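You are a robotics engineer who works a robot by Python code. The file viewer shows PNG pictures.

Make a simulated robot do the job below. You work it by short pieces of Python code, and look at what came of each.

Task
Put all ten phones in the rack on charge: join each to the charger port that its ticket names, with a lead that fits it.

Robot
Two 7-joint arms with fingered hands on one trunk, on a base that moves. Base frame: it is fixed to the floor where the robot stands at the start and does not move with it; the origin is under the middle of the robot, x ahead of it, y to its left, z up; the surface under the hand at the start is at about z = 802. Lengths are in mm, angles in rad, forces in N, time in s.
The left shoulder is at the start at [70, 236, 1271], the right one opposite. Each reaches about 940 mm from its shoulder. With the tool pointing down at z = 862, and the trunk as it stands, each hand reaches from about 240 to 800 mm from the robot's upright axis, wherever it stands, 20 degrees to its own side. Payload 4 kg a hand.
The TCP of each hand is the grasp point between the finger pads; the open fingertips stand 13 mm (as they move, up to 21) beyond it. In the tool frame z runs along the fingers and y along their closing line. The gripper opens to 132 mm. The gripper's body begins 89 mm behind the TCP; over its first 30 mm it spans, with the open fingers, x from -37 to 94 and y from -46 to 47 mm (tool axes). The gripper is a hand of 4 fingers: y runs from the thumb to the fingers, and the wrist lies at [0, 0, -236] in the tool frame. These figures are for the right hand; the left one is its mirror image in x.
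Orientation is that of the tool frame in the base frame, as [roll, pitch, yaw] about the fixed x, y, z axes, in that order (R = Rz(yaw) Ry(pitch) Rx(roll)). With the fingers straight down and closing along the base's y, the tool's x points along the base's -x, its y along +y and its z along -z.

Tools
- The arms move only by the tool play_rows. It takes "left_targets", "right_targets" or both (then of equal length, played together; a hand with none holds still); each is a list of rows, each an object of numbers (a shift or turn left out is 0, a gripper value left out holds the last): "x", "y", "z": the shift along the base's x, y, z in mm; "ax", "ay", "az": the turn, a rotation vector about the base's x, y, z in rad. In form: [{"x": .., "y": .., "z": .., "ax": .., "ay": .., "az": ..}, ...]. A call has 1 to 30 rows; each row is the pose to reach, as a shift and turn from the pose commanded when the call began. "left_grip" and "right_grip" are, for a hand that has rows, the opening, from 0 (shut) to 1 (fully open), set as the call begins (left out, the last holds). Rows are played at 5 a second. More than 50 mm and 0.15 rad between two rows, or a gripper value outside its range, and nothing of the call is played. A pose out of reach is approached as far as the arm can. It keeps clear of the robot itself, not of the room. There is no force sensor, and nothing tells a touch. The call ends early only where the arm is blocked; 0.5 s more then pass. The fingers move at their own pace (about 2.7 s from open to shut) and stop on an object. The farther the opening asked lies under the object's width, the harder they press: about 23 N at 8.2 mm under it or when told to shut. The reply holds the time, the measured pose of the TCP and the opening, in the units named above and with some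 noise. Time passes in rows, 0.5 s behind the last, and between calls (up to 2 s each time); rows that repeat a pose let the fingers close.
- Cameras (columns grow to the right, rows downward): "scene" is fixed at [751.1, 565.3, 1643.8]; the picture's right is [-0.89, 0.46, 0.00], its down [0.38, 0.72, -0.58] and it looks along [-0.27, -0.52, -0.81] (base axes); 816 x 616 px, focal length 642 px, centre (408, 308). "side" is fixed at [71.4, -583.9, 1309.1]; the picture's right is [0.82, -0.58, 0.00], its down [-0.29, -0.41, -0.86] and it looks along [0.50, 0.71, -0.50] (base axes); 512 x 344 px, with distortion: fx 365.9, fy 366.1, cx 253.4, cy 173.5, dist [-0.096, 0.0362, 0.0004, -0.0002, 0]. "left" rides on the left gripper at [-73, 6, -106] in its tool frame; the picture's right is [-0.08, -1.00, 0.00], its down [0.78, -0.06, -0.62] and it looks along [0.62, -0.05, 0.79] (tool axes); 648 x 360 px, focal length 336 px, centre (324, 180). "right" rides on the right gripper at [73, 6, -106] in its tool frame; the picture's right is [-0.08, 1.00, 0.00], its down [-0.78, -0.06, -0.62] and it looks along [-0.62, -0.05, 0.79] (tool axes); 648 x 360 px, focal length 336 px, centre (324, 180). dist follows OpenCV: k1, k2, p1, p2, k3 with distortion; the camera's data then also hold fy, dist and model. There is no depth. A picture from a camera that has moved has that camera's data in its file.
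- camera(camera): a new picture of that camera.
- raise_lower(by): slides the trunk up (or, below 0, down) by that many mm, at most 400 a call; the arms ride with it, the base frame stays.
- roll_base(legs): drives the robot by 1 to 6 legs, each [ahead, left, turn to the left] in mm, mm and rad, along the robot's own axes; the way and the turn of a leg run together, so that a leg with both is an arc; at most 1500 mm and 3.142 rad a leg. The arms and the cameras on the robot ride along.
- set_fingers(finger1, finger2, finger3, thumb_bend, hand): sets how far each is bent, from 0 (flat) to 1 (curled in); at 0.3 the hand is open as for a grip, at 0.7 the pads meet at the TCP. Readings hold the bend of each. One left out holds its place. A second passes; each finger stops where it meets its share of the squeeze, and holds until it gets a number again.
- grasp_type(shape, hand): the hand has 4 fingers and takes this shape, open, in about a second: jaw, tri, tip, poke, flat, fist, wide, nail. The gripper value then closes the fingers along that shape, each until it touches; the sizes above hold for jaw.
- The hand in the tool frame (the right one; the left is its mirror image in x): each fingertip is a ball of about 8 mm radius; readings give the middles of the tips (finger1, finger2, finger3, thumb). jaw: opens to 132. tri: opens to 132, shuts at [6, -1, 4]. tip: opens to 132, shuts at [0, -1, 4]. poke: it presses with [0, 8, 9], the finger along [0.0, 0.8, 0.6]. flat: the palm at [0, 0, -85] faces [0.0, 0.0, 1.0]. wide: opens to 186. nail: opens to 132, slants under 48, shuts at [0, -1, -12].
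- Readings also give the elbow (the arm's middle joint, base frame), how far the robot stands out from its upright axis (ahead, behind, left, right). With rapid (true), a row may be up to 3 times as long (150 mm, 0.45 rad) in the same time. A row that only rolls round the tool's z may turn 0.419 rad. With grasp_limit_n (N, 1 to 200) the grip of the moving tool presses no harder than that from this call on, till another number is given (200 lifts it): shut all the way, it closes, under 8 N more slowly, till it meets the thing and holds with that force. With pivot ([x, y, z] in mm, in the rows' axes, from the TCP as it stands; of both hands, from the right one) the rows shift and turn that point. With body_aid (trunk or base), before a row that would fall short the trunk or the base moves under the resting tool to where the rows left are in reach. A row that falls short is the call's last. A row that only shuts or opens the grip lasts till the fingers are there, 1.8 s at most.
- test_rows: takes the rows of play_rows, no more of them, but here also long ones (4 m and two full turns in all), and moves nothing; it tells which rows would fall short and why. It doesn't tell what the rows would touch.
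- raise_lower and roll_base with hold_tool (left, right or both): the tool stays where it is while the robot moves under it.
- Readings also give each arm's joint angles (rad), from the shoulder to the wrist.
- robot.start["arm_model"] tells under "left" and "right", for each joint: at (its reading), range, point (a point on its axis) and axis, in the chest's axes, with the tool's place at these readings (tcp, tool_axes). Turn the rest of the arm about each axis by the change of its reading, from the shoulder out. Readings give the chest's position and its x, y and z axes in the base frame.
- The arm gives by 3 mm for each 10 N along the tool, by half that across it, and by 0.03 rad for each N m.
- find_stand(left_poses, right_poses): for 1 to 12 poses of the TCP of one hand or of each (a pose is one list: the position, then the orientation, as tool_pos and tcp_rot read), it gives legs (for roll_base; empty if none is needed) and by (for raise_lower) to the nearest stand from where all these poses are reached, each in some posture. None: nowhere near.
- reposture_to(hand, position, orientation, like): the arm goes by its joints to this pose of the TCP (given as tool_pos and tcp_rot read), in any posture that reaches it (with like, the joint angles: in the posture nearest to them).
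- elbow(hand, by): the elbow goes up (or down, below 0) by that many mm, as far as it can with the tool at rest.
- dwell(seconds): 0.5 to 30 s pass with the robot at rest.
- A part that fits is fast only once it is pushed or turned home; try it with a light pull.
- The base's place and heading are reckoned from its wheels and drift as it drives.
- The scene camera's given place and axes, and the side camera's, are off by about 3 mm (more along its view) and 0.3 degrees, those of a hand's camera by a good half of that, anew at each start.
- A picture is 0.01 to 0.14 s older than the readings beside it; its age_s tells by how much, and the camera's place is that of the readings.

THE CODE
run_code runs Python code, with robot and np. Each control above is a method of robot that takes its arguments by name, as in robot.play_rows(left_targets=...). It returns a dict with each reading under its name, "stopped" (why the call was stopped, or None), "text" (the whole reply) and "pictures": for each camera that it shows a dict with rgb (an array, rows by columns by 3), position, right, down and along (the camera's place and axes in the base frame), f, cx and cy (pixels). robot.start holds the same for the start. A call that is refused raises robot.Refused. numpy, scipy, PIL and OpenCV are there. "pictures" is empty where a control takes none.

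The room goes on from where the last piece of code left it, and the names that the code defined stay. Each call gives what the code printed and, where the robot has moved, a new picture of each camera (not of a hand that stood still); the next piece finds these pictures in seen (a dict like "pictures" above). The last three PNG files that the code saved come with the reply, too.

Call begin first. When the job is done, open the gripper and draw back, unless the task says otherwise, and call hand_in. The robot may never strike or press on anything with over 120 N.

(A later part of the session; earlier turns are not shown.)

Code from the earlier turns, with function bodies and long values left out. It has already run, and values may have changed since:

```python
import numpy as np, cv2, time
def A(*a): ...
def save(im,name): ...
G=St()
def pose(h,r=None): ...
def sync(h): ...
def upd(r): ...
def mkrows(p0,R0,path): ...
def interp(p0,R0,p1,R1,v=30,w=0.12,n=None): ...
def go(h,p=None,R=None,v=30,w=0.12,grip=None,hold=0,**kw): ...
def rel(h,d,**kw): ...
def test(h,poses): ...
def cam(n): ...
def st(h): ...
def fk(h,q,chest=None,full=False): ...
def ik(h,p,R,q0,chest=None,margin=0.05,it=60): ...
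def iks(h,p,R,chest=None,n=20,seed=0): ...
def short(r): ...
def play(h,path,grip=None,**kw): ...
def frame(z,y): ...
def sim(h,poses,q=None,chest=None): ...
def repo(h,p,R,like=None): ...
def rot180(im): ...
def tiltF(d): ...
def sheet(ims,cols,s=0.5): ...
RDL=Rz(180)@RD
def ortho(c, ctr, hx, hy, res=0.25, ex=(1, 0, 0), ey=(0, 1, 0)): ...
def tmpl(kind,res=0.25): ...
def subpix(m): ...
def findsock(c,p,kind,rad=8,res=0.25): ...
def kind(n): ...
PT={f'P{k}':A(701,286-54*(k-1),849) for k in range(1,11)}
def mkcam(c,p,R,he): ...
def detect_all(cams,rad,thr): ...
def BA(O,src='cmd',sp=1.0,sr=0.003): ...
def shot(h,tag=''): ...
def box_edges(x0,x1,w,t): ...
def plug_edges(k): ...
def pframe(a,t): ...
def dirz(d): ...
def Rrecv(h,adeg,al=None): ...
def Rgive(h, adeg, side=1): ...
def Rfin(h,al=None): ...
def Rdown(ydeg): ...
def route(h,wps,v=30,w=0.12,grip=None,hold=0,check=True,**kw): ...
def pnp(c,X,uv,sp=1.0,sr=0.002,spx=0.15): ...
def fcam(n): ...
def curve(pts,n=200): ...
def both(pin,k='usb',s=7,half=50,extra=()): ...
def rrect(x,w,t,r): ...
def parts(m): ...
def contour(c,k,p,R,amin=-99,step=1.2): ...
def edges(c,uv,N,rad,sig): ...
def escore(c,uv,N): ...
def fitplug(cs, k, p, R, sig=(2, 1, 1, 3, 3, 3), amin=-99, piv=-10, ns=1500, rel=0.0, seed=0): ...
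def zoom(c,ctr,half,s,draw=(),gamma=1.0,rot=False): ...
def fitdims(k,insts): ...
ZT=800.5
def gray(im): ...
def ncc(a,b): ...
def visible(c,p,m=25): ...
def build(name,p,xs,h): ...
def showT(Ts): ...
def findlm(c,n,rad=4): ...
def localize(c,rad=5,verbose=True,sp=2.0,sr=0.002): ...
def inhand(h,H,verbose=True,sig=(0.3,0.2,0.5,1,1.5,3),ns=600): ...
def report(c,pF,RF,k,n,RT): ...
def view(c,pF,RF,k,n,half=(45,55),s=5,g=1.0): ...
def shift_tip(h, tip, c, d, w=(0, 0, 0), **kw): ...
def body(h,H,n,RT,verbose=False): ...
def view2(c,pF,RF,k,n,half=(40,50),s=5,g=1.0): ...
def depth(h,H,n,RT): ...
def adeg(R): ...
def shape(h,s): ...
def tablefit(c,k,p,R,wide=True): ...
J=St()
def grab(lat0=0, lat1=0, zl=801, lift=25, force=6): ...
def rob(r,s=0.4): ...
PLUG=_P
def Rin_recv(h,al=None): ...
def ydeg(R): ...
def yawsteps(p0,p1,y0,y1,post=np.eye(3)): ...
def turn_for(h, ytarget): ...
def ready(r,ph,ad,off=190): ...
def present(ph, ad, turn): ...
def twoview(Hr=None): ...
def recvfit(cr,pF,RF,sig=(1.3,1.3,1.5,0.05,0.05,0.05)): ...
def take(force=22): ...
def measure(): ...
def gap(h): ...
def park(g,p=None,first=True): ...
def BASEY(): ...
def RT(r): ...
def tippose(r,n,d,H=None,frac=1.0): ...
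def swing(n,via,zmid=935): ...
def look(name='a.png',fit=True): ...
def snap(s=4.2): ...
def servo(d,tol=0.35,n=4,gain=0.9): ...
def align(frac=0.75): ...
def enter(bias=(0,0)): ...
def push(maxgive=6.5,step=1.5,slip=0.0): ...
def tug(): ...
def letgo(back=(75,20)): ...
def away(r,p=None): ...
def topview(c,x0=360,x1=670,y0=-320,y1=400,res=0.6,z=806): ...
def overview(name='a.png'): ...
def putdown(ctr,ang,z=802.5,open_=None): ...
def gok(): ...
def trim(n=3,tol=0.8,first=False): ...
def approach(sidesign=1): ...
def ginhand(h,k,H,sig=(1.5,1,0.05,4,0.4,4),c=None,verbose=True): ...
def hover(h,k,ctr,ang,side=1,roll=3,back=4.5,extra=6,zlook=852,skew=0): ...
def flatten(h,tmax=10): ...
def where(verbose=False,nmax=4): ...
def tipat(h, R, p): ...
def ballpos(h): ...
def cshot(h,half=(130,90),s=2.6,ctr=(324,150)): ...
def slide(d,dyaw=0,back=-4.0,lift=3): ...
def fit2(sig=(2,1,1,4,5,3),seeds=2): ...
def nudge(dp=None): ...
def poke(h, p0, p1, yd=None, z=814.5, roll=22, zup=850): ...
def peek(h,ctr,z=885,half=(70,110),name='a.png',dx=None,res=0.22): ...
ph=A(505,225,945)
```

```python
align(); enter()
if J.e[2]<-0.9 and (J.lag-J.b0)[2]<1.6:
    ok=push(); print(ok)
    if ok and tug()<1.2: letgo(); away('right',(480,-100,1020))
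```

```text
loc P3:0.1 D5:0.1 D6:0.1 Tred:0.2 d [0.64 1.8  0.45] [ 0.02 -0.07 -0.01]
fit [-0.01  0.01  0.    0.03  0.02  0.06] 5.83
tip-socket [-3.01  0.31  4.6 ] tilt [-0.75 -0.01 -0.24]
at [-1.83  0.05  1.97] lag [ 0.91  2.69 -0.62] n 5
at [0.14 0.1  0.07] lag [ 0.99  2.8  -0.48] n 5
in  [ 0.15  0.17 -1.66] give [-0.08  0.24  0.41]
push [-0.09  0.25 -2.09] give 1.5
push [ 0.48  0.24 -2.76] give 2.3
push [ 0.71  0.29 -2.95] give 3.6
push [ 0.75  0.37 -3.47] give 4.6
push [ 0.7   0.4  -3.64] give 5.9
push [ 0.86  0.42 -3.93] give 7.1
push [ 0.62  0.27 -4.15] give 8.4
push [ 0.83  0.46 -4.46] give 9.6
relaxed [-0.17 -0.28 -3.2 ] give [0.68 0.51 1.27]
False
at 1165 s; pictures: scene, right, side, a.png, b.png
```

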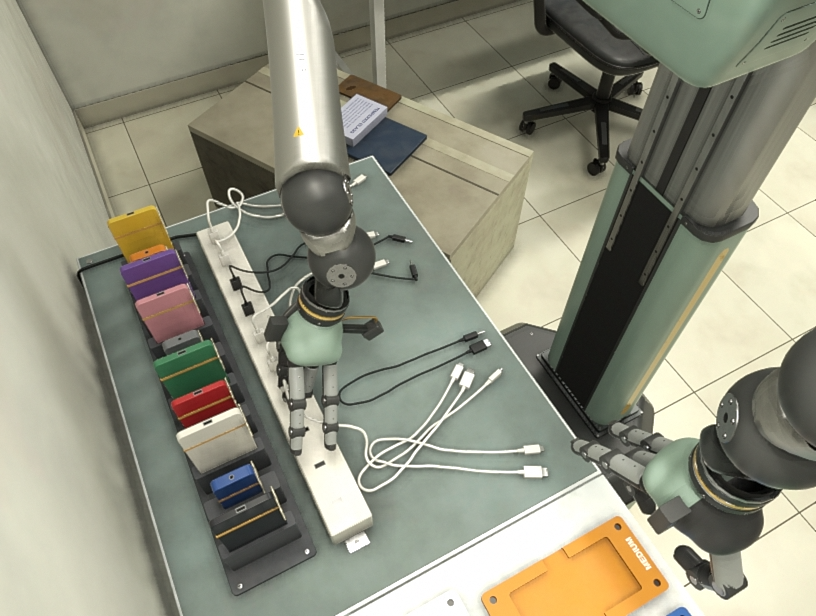

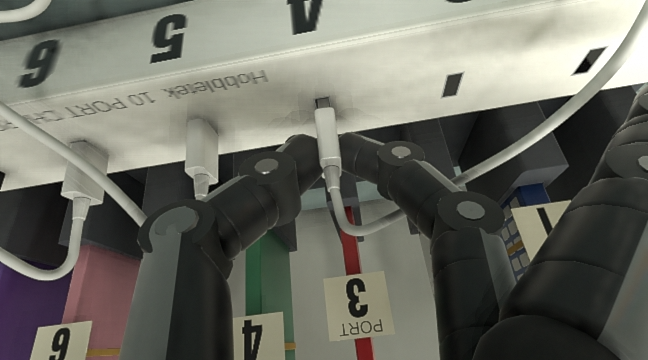

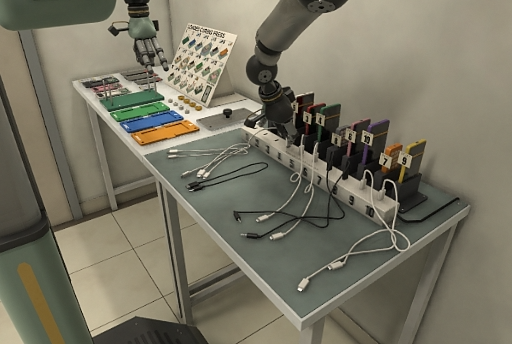

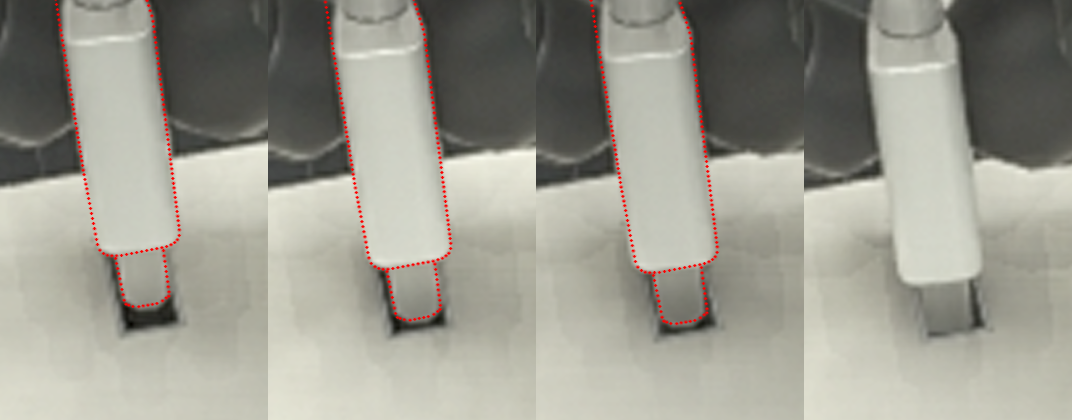

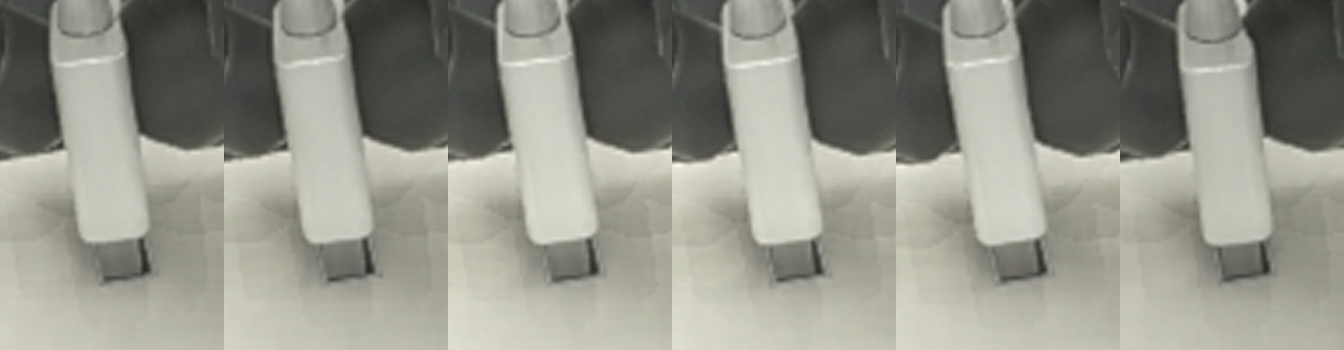

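```python
c=localize(shot('right')); p,R=c['loc']; H=J.H
pF,RF,x,s=fitplug([c],'usb_b',p+R@H['p'],R@H['R'],sig=(0.8,0.05,0.5,1.5,2,3),piv=-18); print(x[:6],s)
report(c,pF,RF,'usb','P4',RT('right'))
save(np.hstack([zoom(c,PT['P4']+A(0,0,12),(45,55),6,[('plug','usb_b',pF,RF)],rot=True),zoom(c,PT['P4']+A(0,0,12),(45,55),6,rot=True)]),'a.png')
print(G.last['right_fingertips'],J.lag,J.b0)
```

```text
loc P2:0.1 P3:0.2 D5:0.1 D6:0.0 Tred:0.0 d [ 0.87  2.34 -0.25] [-0.03  0.    0.03]
[-0.49  0.   -0.12  1.27  1.13  1.84] 5.801717034298966
tip-socket [ 0.7   0.37 -2.69] tilt [ 0.33 -2.26 -1.54]
[[23.1, 103.9, -12.6], [0.2, 8.5, 5.7], [-23.6, 103.1, -13.5], [-0.1, -9.6, 2.8]] [1.58 3.2  0.65] [ 0.91  2.69 -0.62]
at 1165 s; pictures: a.png
```

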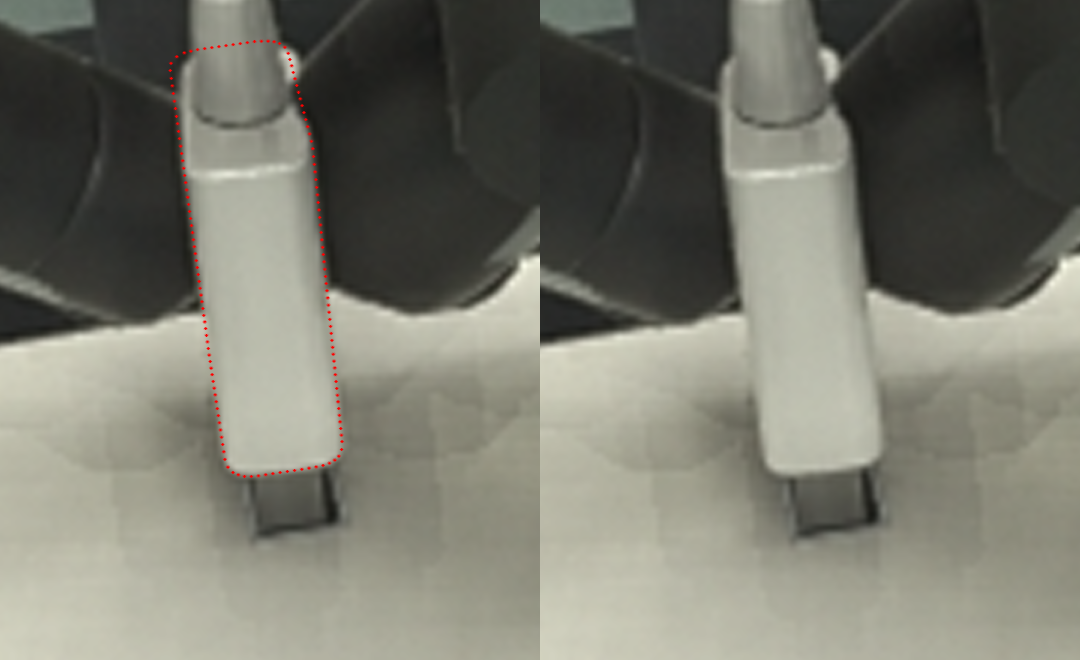

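```python
where(); shift_tip('right',J.tip,J.c,(-0.3,-0.4,0),(0,1.0,3.0),v=1,w=0.01,hold=2); where(); print(J.e,J.lag,J.rr); im0=snap(6)
J.b0=J.lag.copy(); J.b0[2]=-0.6; ok=push(maxgive=10.5); print(ok); save(np.hstack([im0,snap(6)]),'a.png')
```

```text
[-0.83 -1.03 -3.  ] [1.28 2.88 0.85] [-0.86  0.68  2.76]
push [-0.4  -0.44 -3.37] give 2.6
push [ 0.09 -0.09 -3.77] give 3.7
push [ 0.07 -0.21 -4.  ] give 4.9
push [ 0.47 -0.26 -5.12] give 5.3
push [ 0.51 -0.11 -5.79] give 6.2
push [ 0.13 -0.09 -7.87] give 5.6
push [-0.09 -0.02 -8.52] give 6.4
push [  0.01  -0.11 -10.44] give 6.0
push [  0.08  -0.04 -10.73] give 7.2
relaxed [-0.26 -0.27 -9.83] give [0.56 0.12 0.91]
True
at 1177 s; pictures: scene, right, side, b.png, a.png
```

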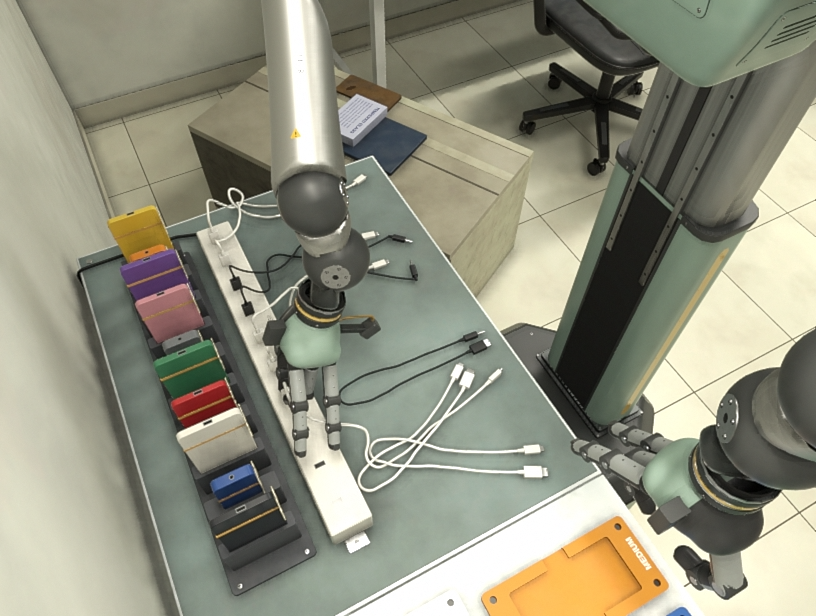

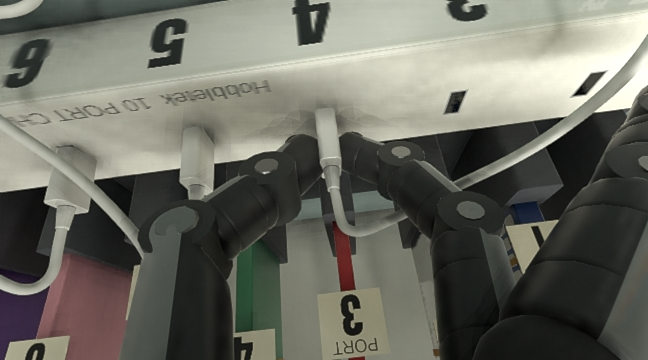

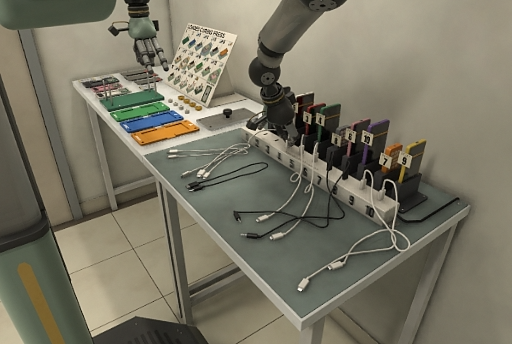

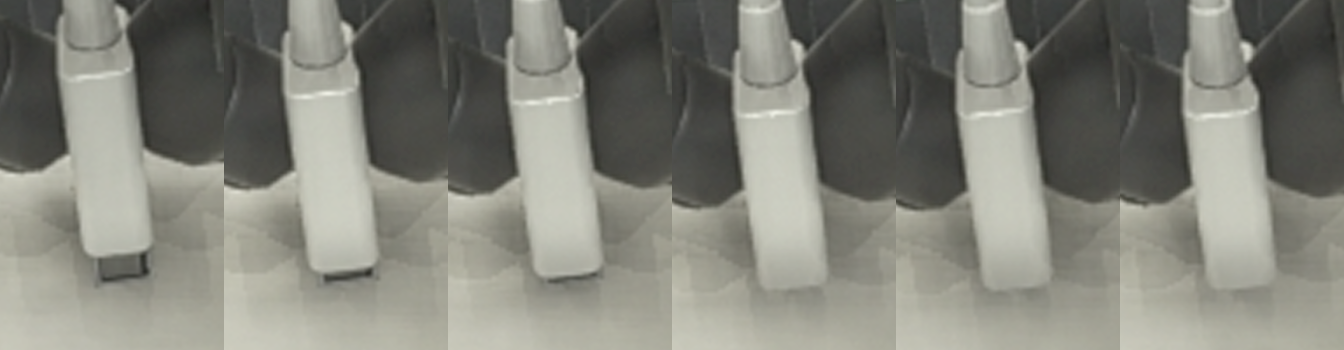

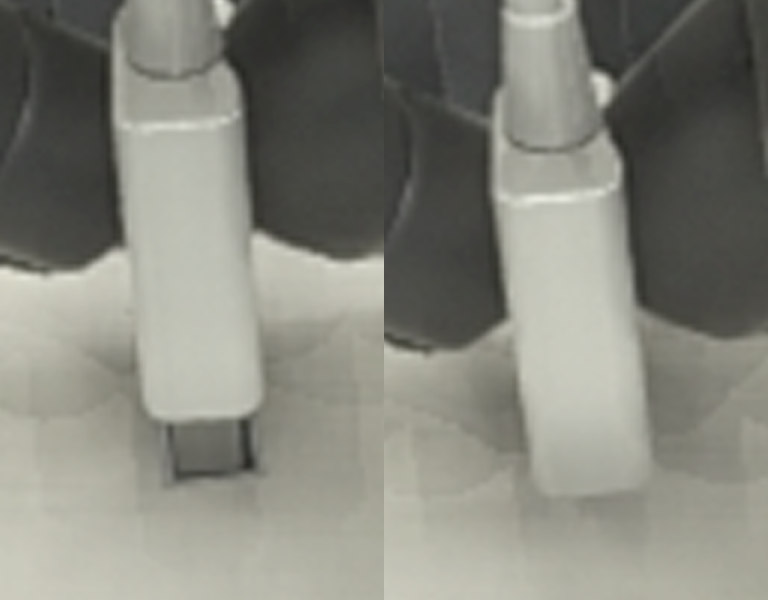

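```python
if tug()<1.2: letgo(); away('right',(480,-100,1020)); overview()
```

```text
tug: rose 0.48 give [ 0.25 -0.12 -0.61]
at 1186 s; pictures: scene, right, side, c.png, a.png
```

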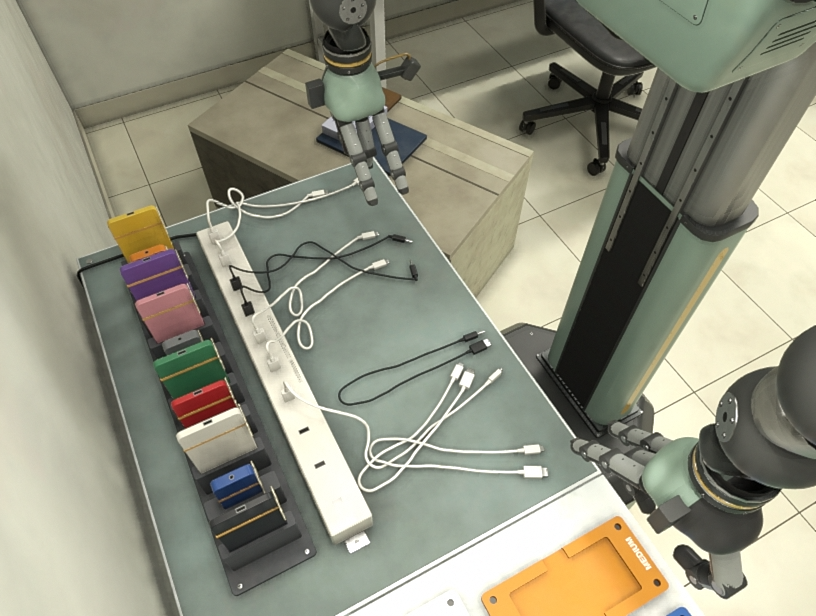

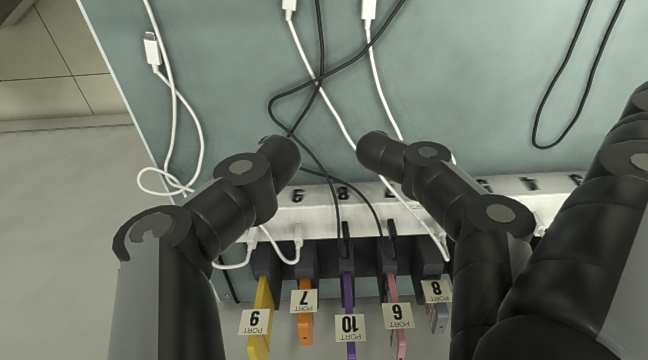

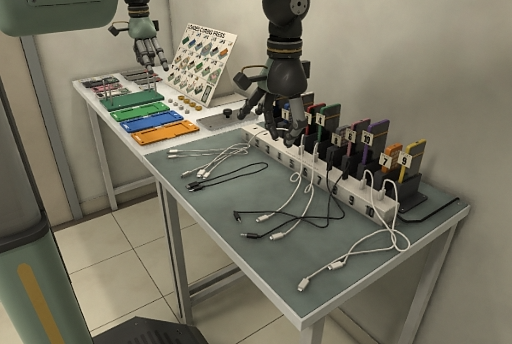

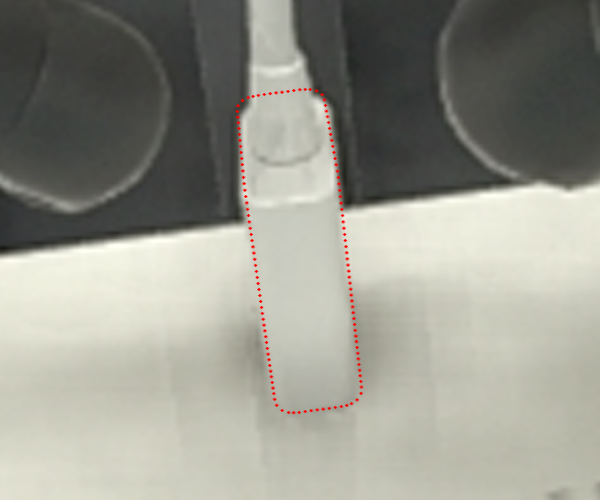

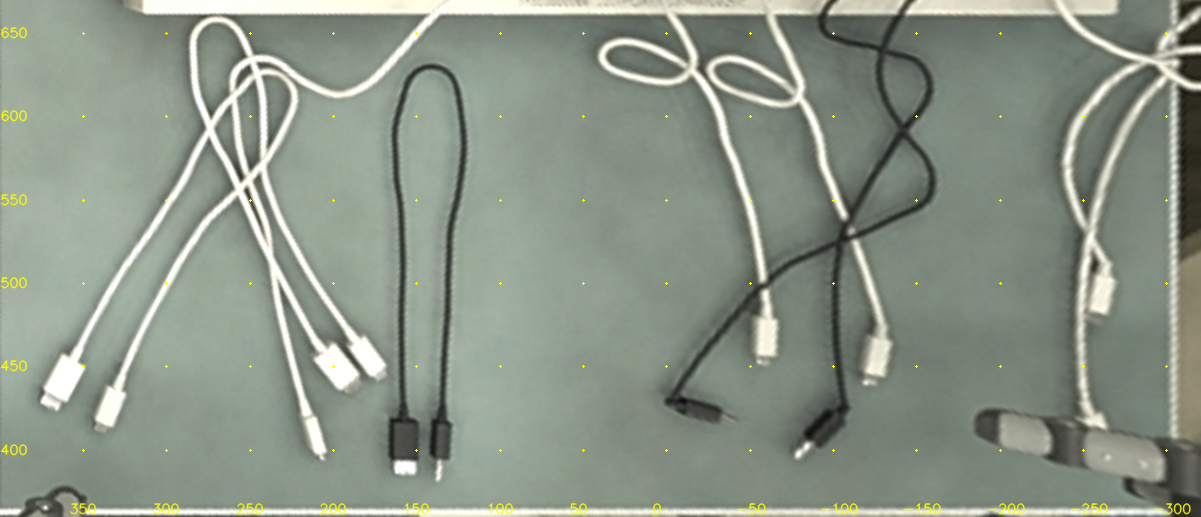

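```python
route('left',[((520,250,945),RDL)],v=30,hold=2,grip=0.5); c=localize(shot('left'))
save(topview(c,490,680,150,350,0.22),'b.png')
c=peek('left',(440,205),z=875,dx=-30)
for k,p,a in [('usb',(440,190),215),('c',(447,172),217)]:
    p,R,x,s=fitplug([c],k,A(*p,ZT+PLUG[k]['T']/2),pframe(dirz(a),[0,0,1]),sig=(2,2,0.2,5,1,5)); print(k,p,adeg(R),s)
```

```text
loc P1:0.1 P2:0.1 D1:0.1 D2:0.2 D3:0.1 Tblue:0.0 d [-0.13  3.47  0.07] [ 0.05  0.01 -0.01]
usb [442.59 189.45 804.91] 218.04624863761865 5.0154631091156325
c [449.07 171.41 804.21] 216.9207767055312 5.475008228502239
at 1192 s; pictures: scene, left, side, b.png, a.png
```

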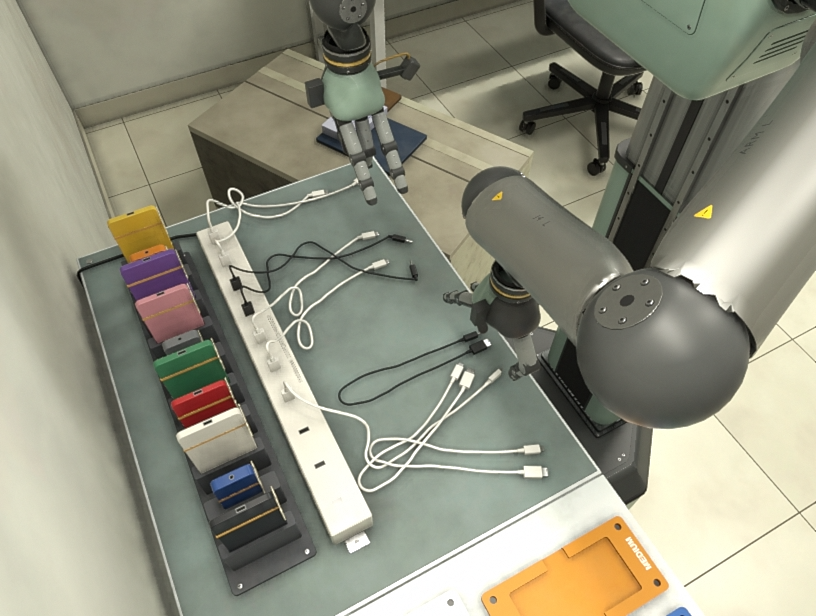

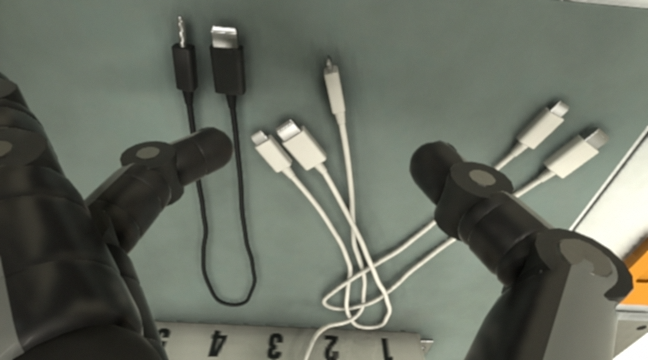

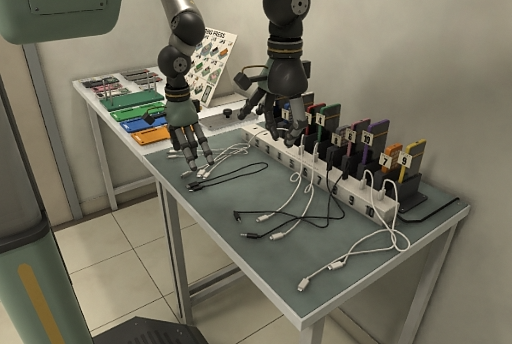

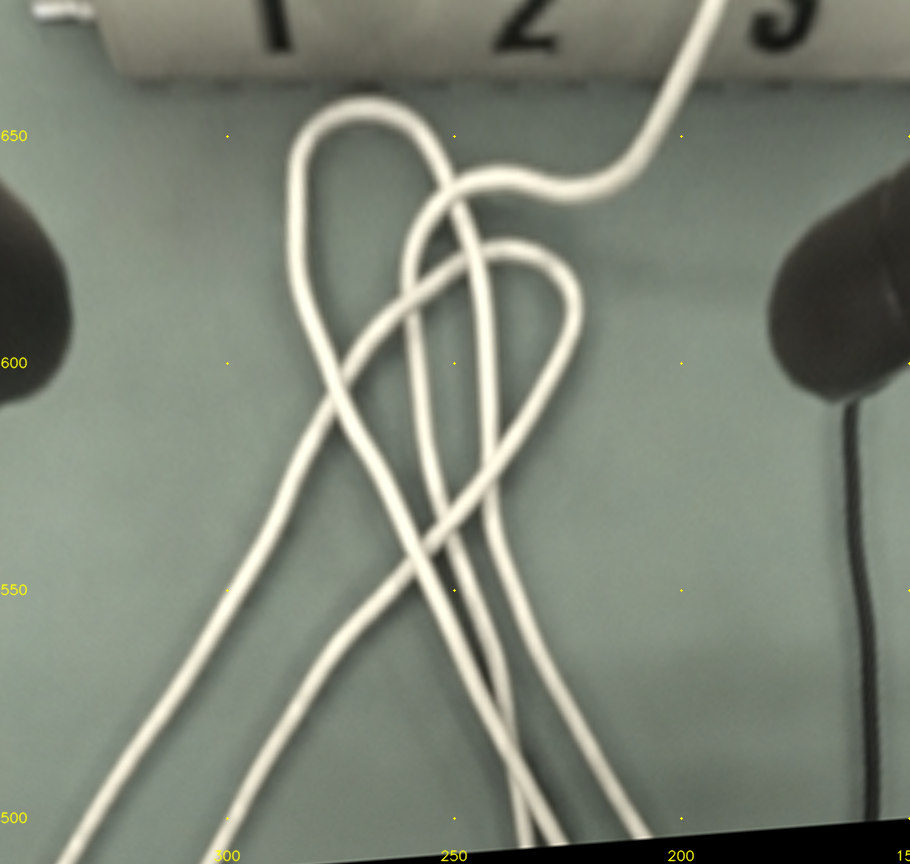

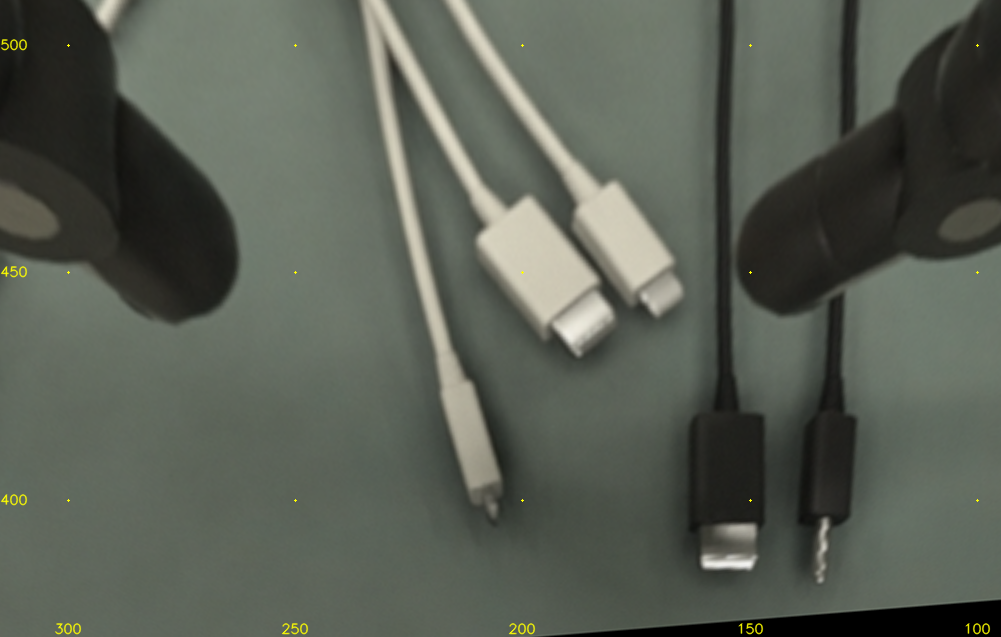

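```python
poke('left',(416,197),(420,270))
a=dirz(218); w=dirz(308); pH=A(442.6,189.5,0)
p0=pH+0*a+10.3*w; p1=p0-13*w-5*a
poke('left',p0[:2],p1[:2],yd=-55)
c=peek('left',(440,225),z=880,dx=30)
```

```text
down [416.2  193.92 815.17]
end [419.99 265.06 814.96]
down [448.45 180.53 818.23]
end [442.35 198.75 814.56]
at 1216 s; pictures: scene, left, side, a.png
```

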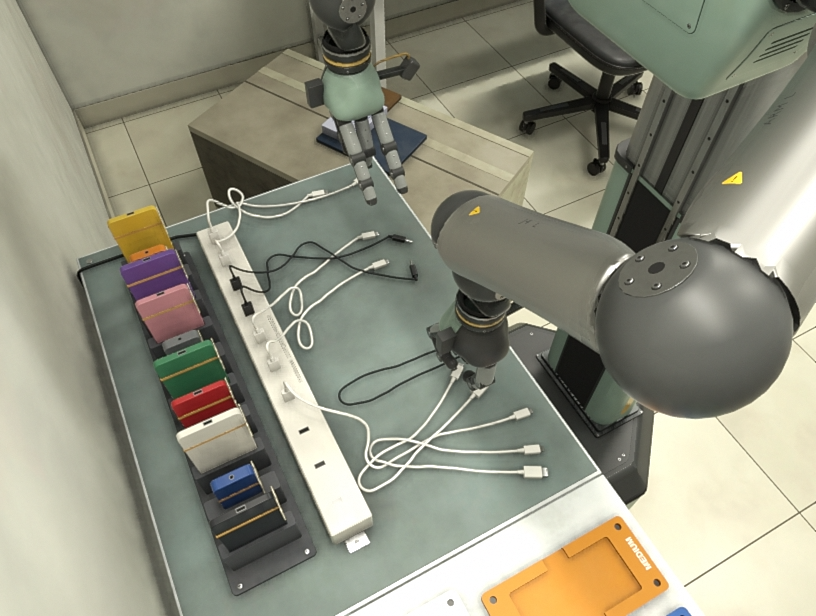

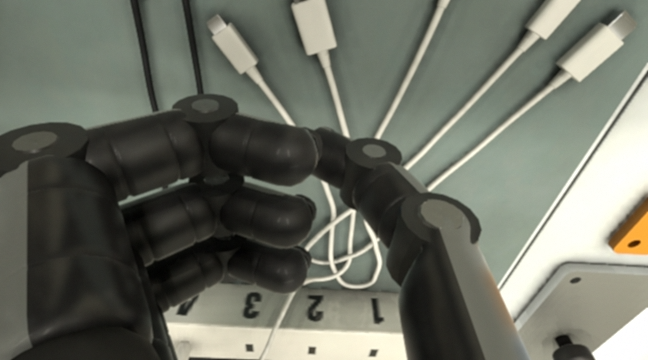

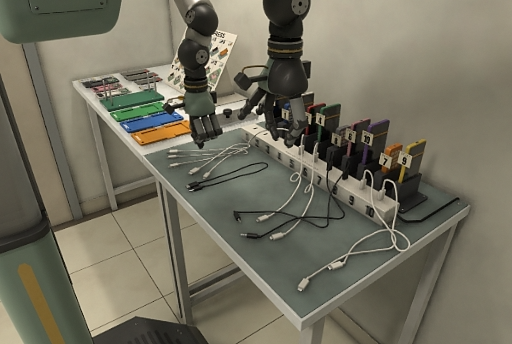

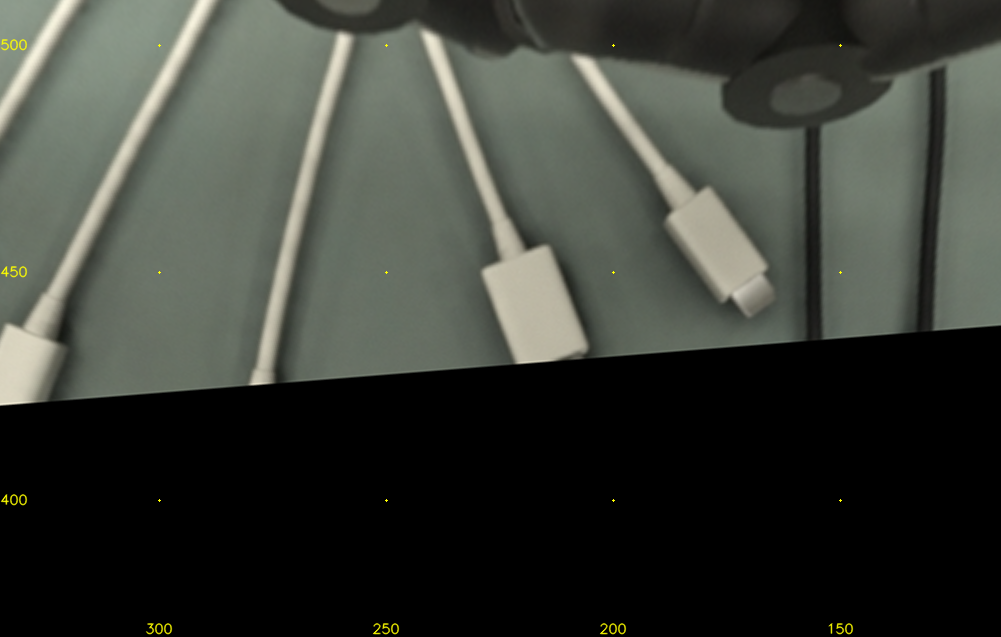

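```python
poke('left',(447,201),(442,216),yd=-70)
route('left',[((415,228,885),RDL)],v=15)
hover('left','usb',(439,232),190,side=1,roll=4,back=4.5,extra=5)
```

```text
down [448.2  200.24 814.13]
end [442.4  215.64 814.13]
look [425.63 228.77 804.52] 196.05401127444202 6.36
hover [426.63 228.62 804.58] 195.98653479754987 5.68 [-0.93  0.44  0.01  0.35 -0.44 -0.07]
at 1231 s; pictures: scene, left, side, a.png
```

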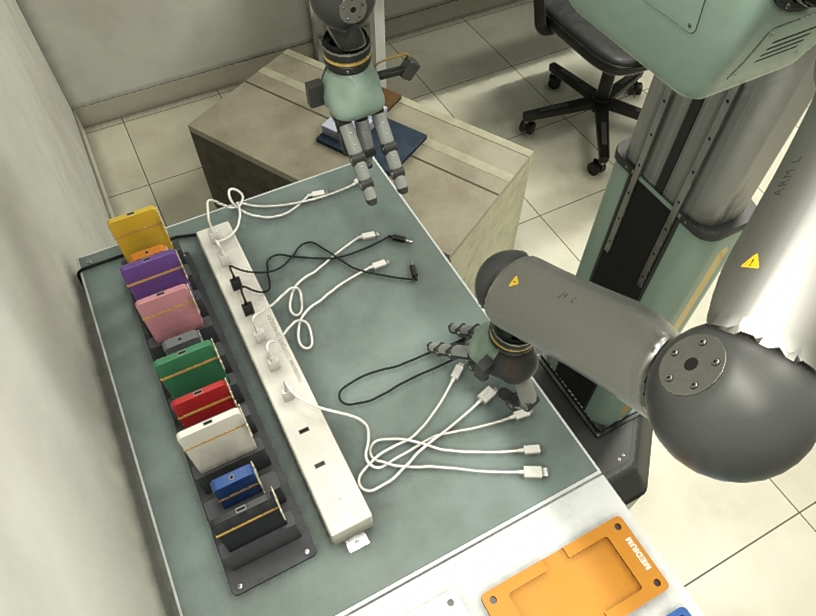

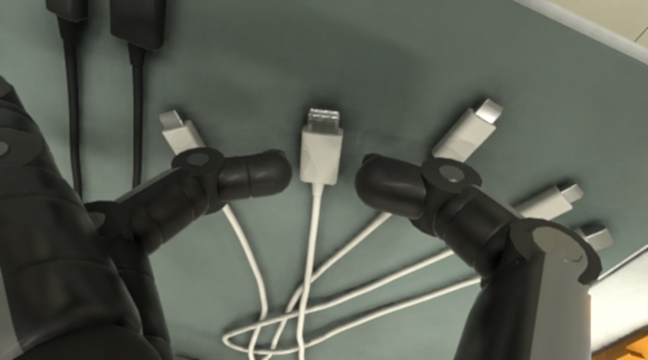

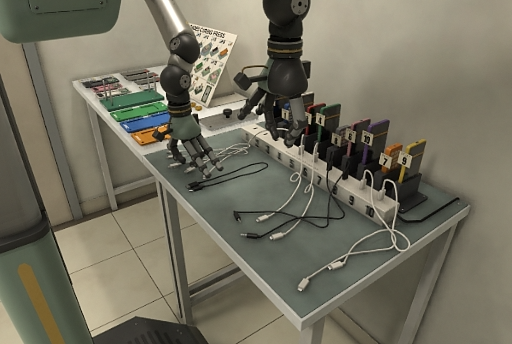

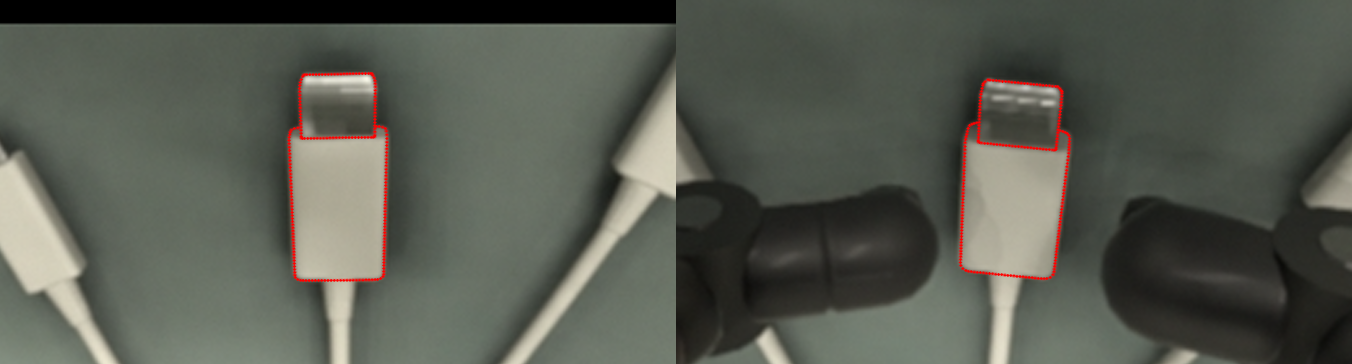

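```python
grab(); ok=gok(); print(ok)
if ok:
    ph=A(505,235,945); ready('right',ph,55); present(ph,55,-1); approach(); fit2()
```

```text
landed z 799.9
closed 12.1 z 801.0
in giver [-2.99 -0.41 -2.04] rot [-6.23 -1.1   0.37] 3.42 w 11.5
True
in giver [-4.   -0.41 -2.07] rot [-0.67 -0.16 -0.28] 3.67 w 11.5
giver [-4.04 -0.45 -2.07] recv offset [ 0.3  -0.29  0.82] 4.28 dp 16.0 to go [16.49 -0.63  1.2 ]
giver [-4.05 -0.43 -2.06] recv offset [ 1.63 -1.1   0.52] 4.83 dp 16.0 to go [1.25 0.11 0.14]
giver [-4.06 -0.42 -2.06] recv offset [ 0.63 -0.45  0.74] 4.68 dp 16.0 to go [-0.41 -0.89 -0.4 ]
giver [-4.73 -0.42 -3.11] recv offset [-0.17  0.08  0.66] 4.56 dp 16.0 to go [ 0.   -0.23  0.37]
fit2 [ 0.12 -0.02 -0.02  1.86 -1.44  0.08  0.96  0.17  1.08] 3.5 giver [-4.85 -0.41 -3.22] pinch in plug [-17.03   1.04  -0.49] rot [ 0.86 -1.39  0.37]
at 1267 s; pictures: scene, right, left, side, b.png, a.png
```

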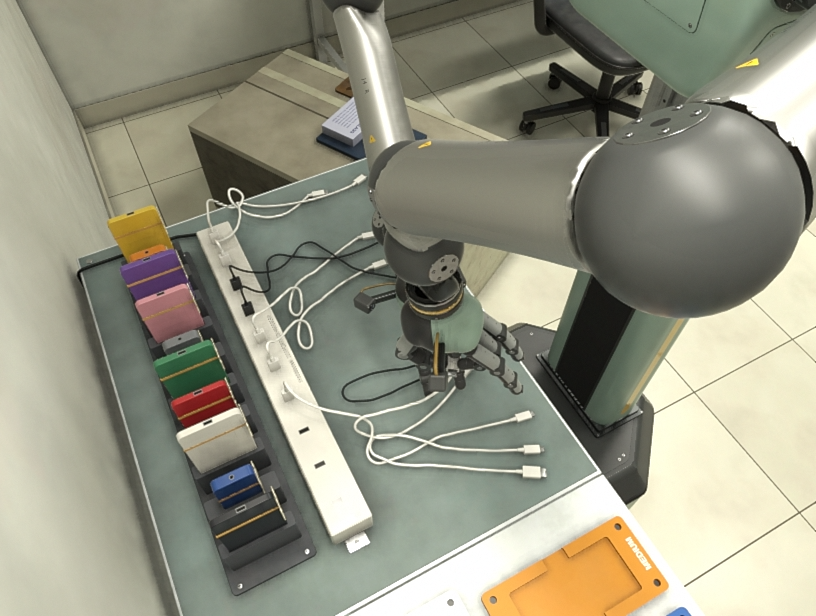

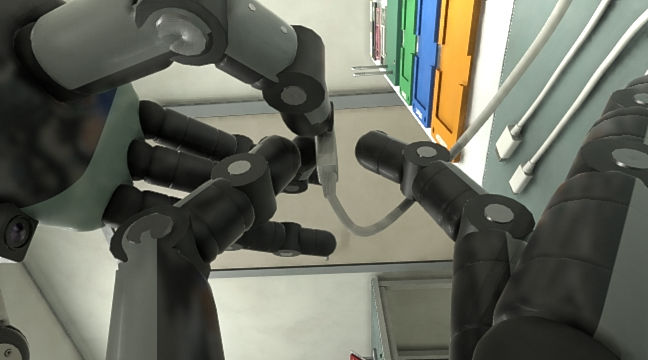

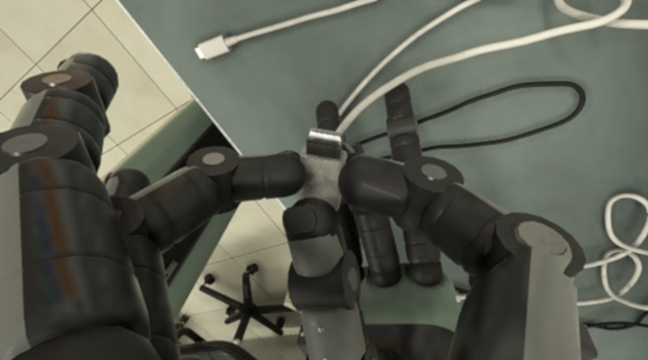

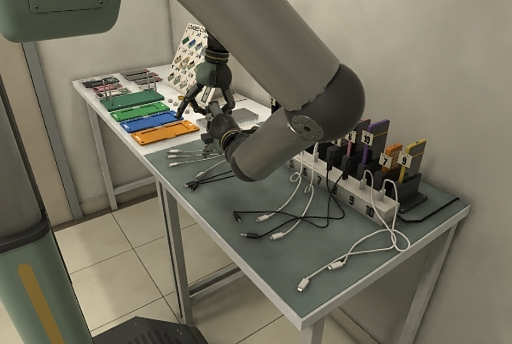

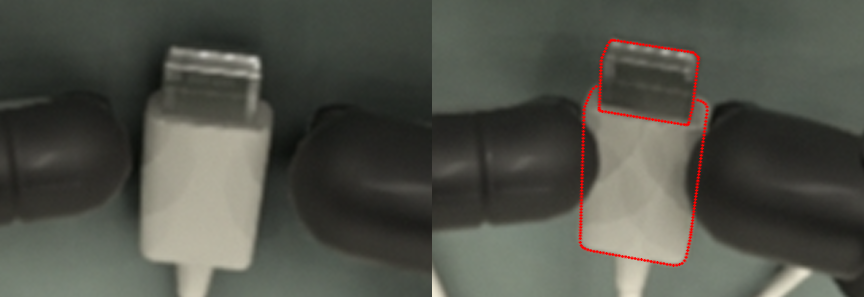

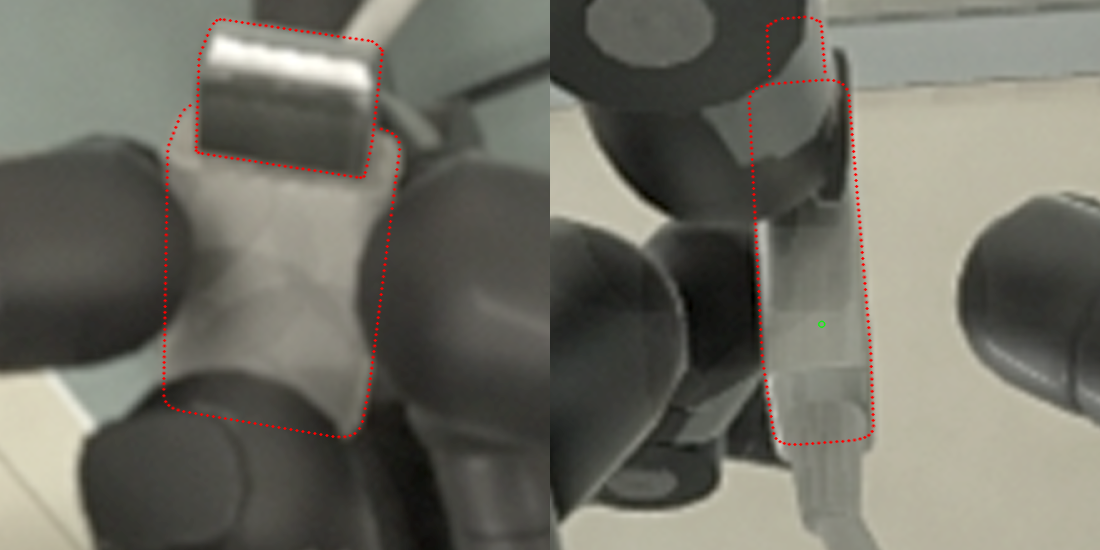

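```python
nudge(17.0); fit2(sig=(1.2,0.7,0.7,2,3,2),seeds=1)
if np.abs(J.pin[1:]).max()<1.6 and -19.5<J.pin[0]<-15.5:
    take(); park('left',(450,520,1030)); swing('P3',[(-5,55,38),(-2,50,12),(-2,0,10)])
    save(cv2.resize(J.c['rgb'][::-1,::-1],None,fx=2,fy=2,interpolation=cv2.INTER_CUBIC),'c.png')
```

```text
nudge [ 0.03 -1.04  0.49]
fit2 [-0.22  0.05 -0.29 -0.25  0.16 -0.03  0.42  0.    1.23] 3.37 giver [-4.64 -0.42 -2.9 ] pinch in plug [-16.25  -0.76  -0.08] rot [ 0.66 -1.33  0.45]
receiver gap 21.5 3.0
receiver gap 19.4 [[23.2, 84.1, 2.0], [-0.2, 8.3, 5.5], [-23.2, 83.9, 2.6], [-0.2, -11.1, 3.4]]
in receiver [15.41  1.52  0.57] rot [ 1.09 -3.48 -0.9 ] rel [ 0.73 -0.07 -0.35] 4.22
loc P2:0.1 Twhite:0.1 Tgrey:0.1 d [ 0.05  3.52 -0.55] [0.04 0.   0.1 ]
fit [-0.    0.    0.02  1.16 -1.87  0.45] 5.51
tip-socket [-1.41 -0.4   9.17] tilt [-2.99 -0.64 -1.1 ]
at 1300 s; pictures: scene, right, left, side, b.png, a.png, c.png
```

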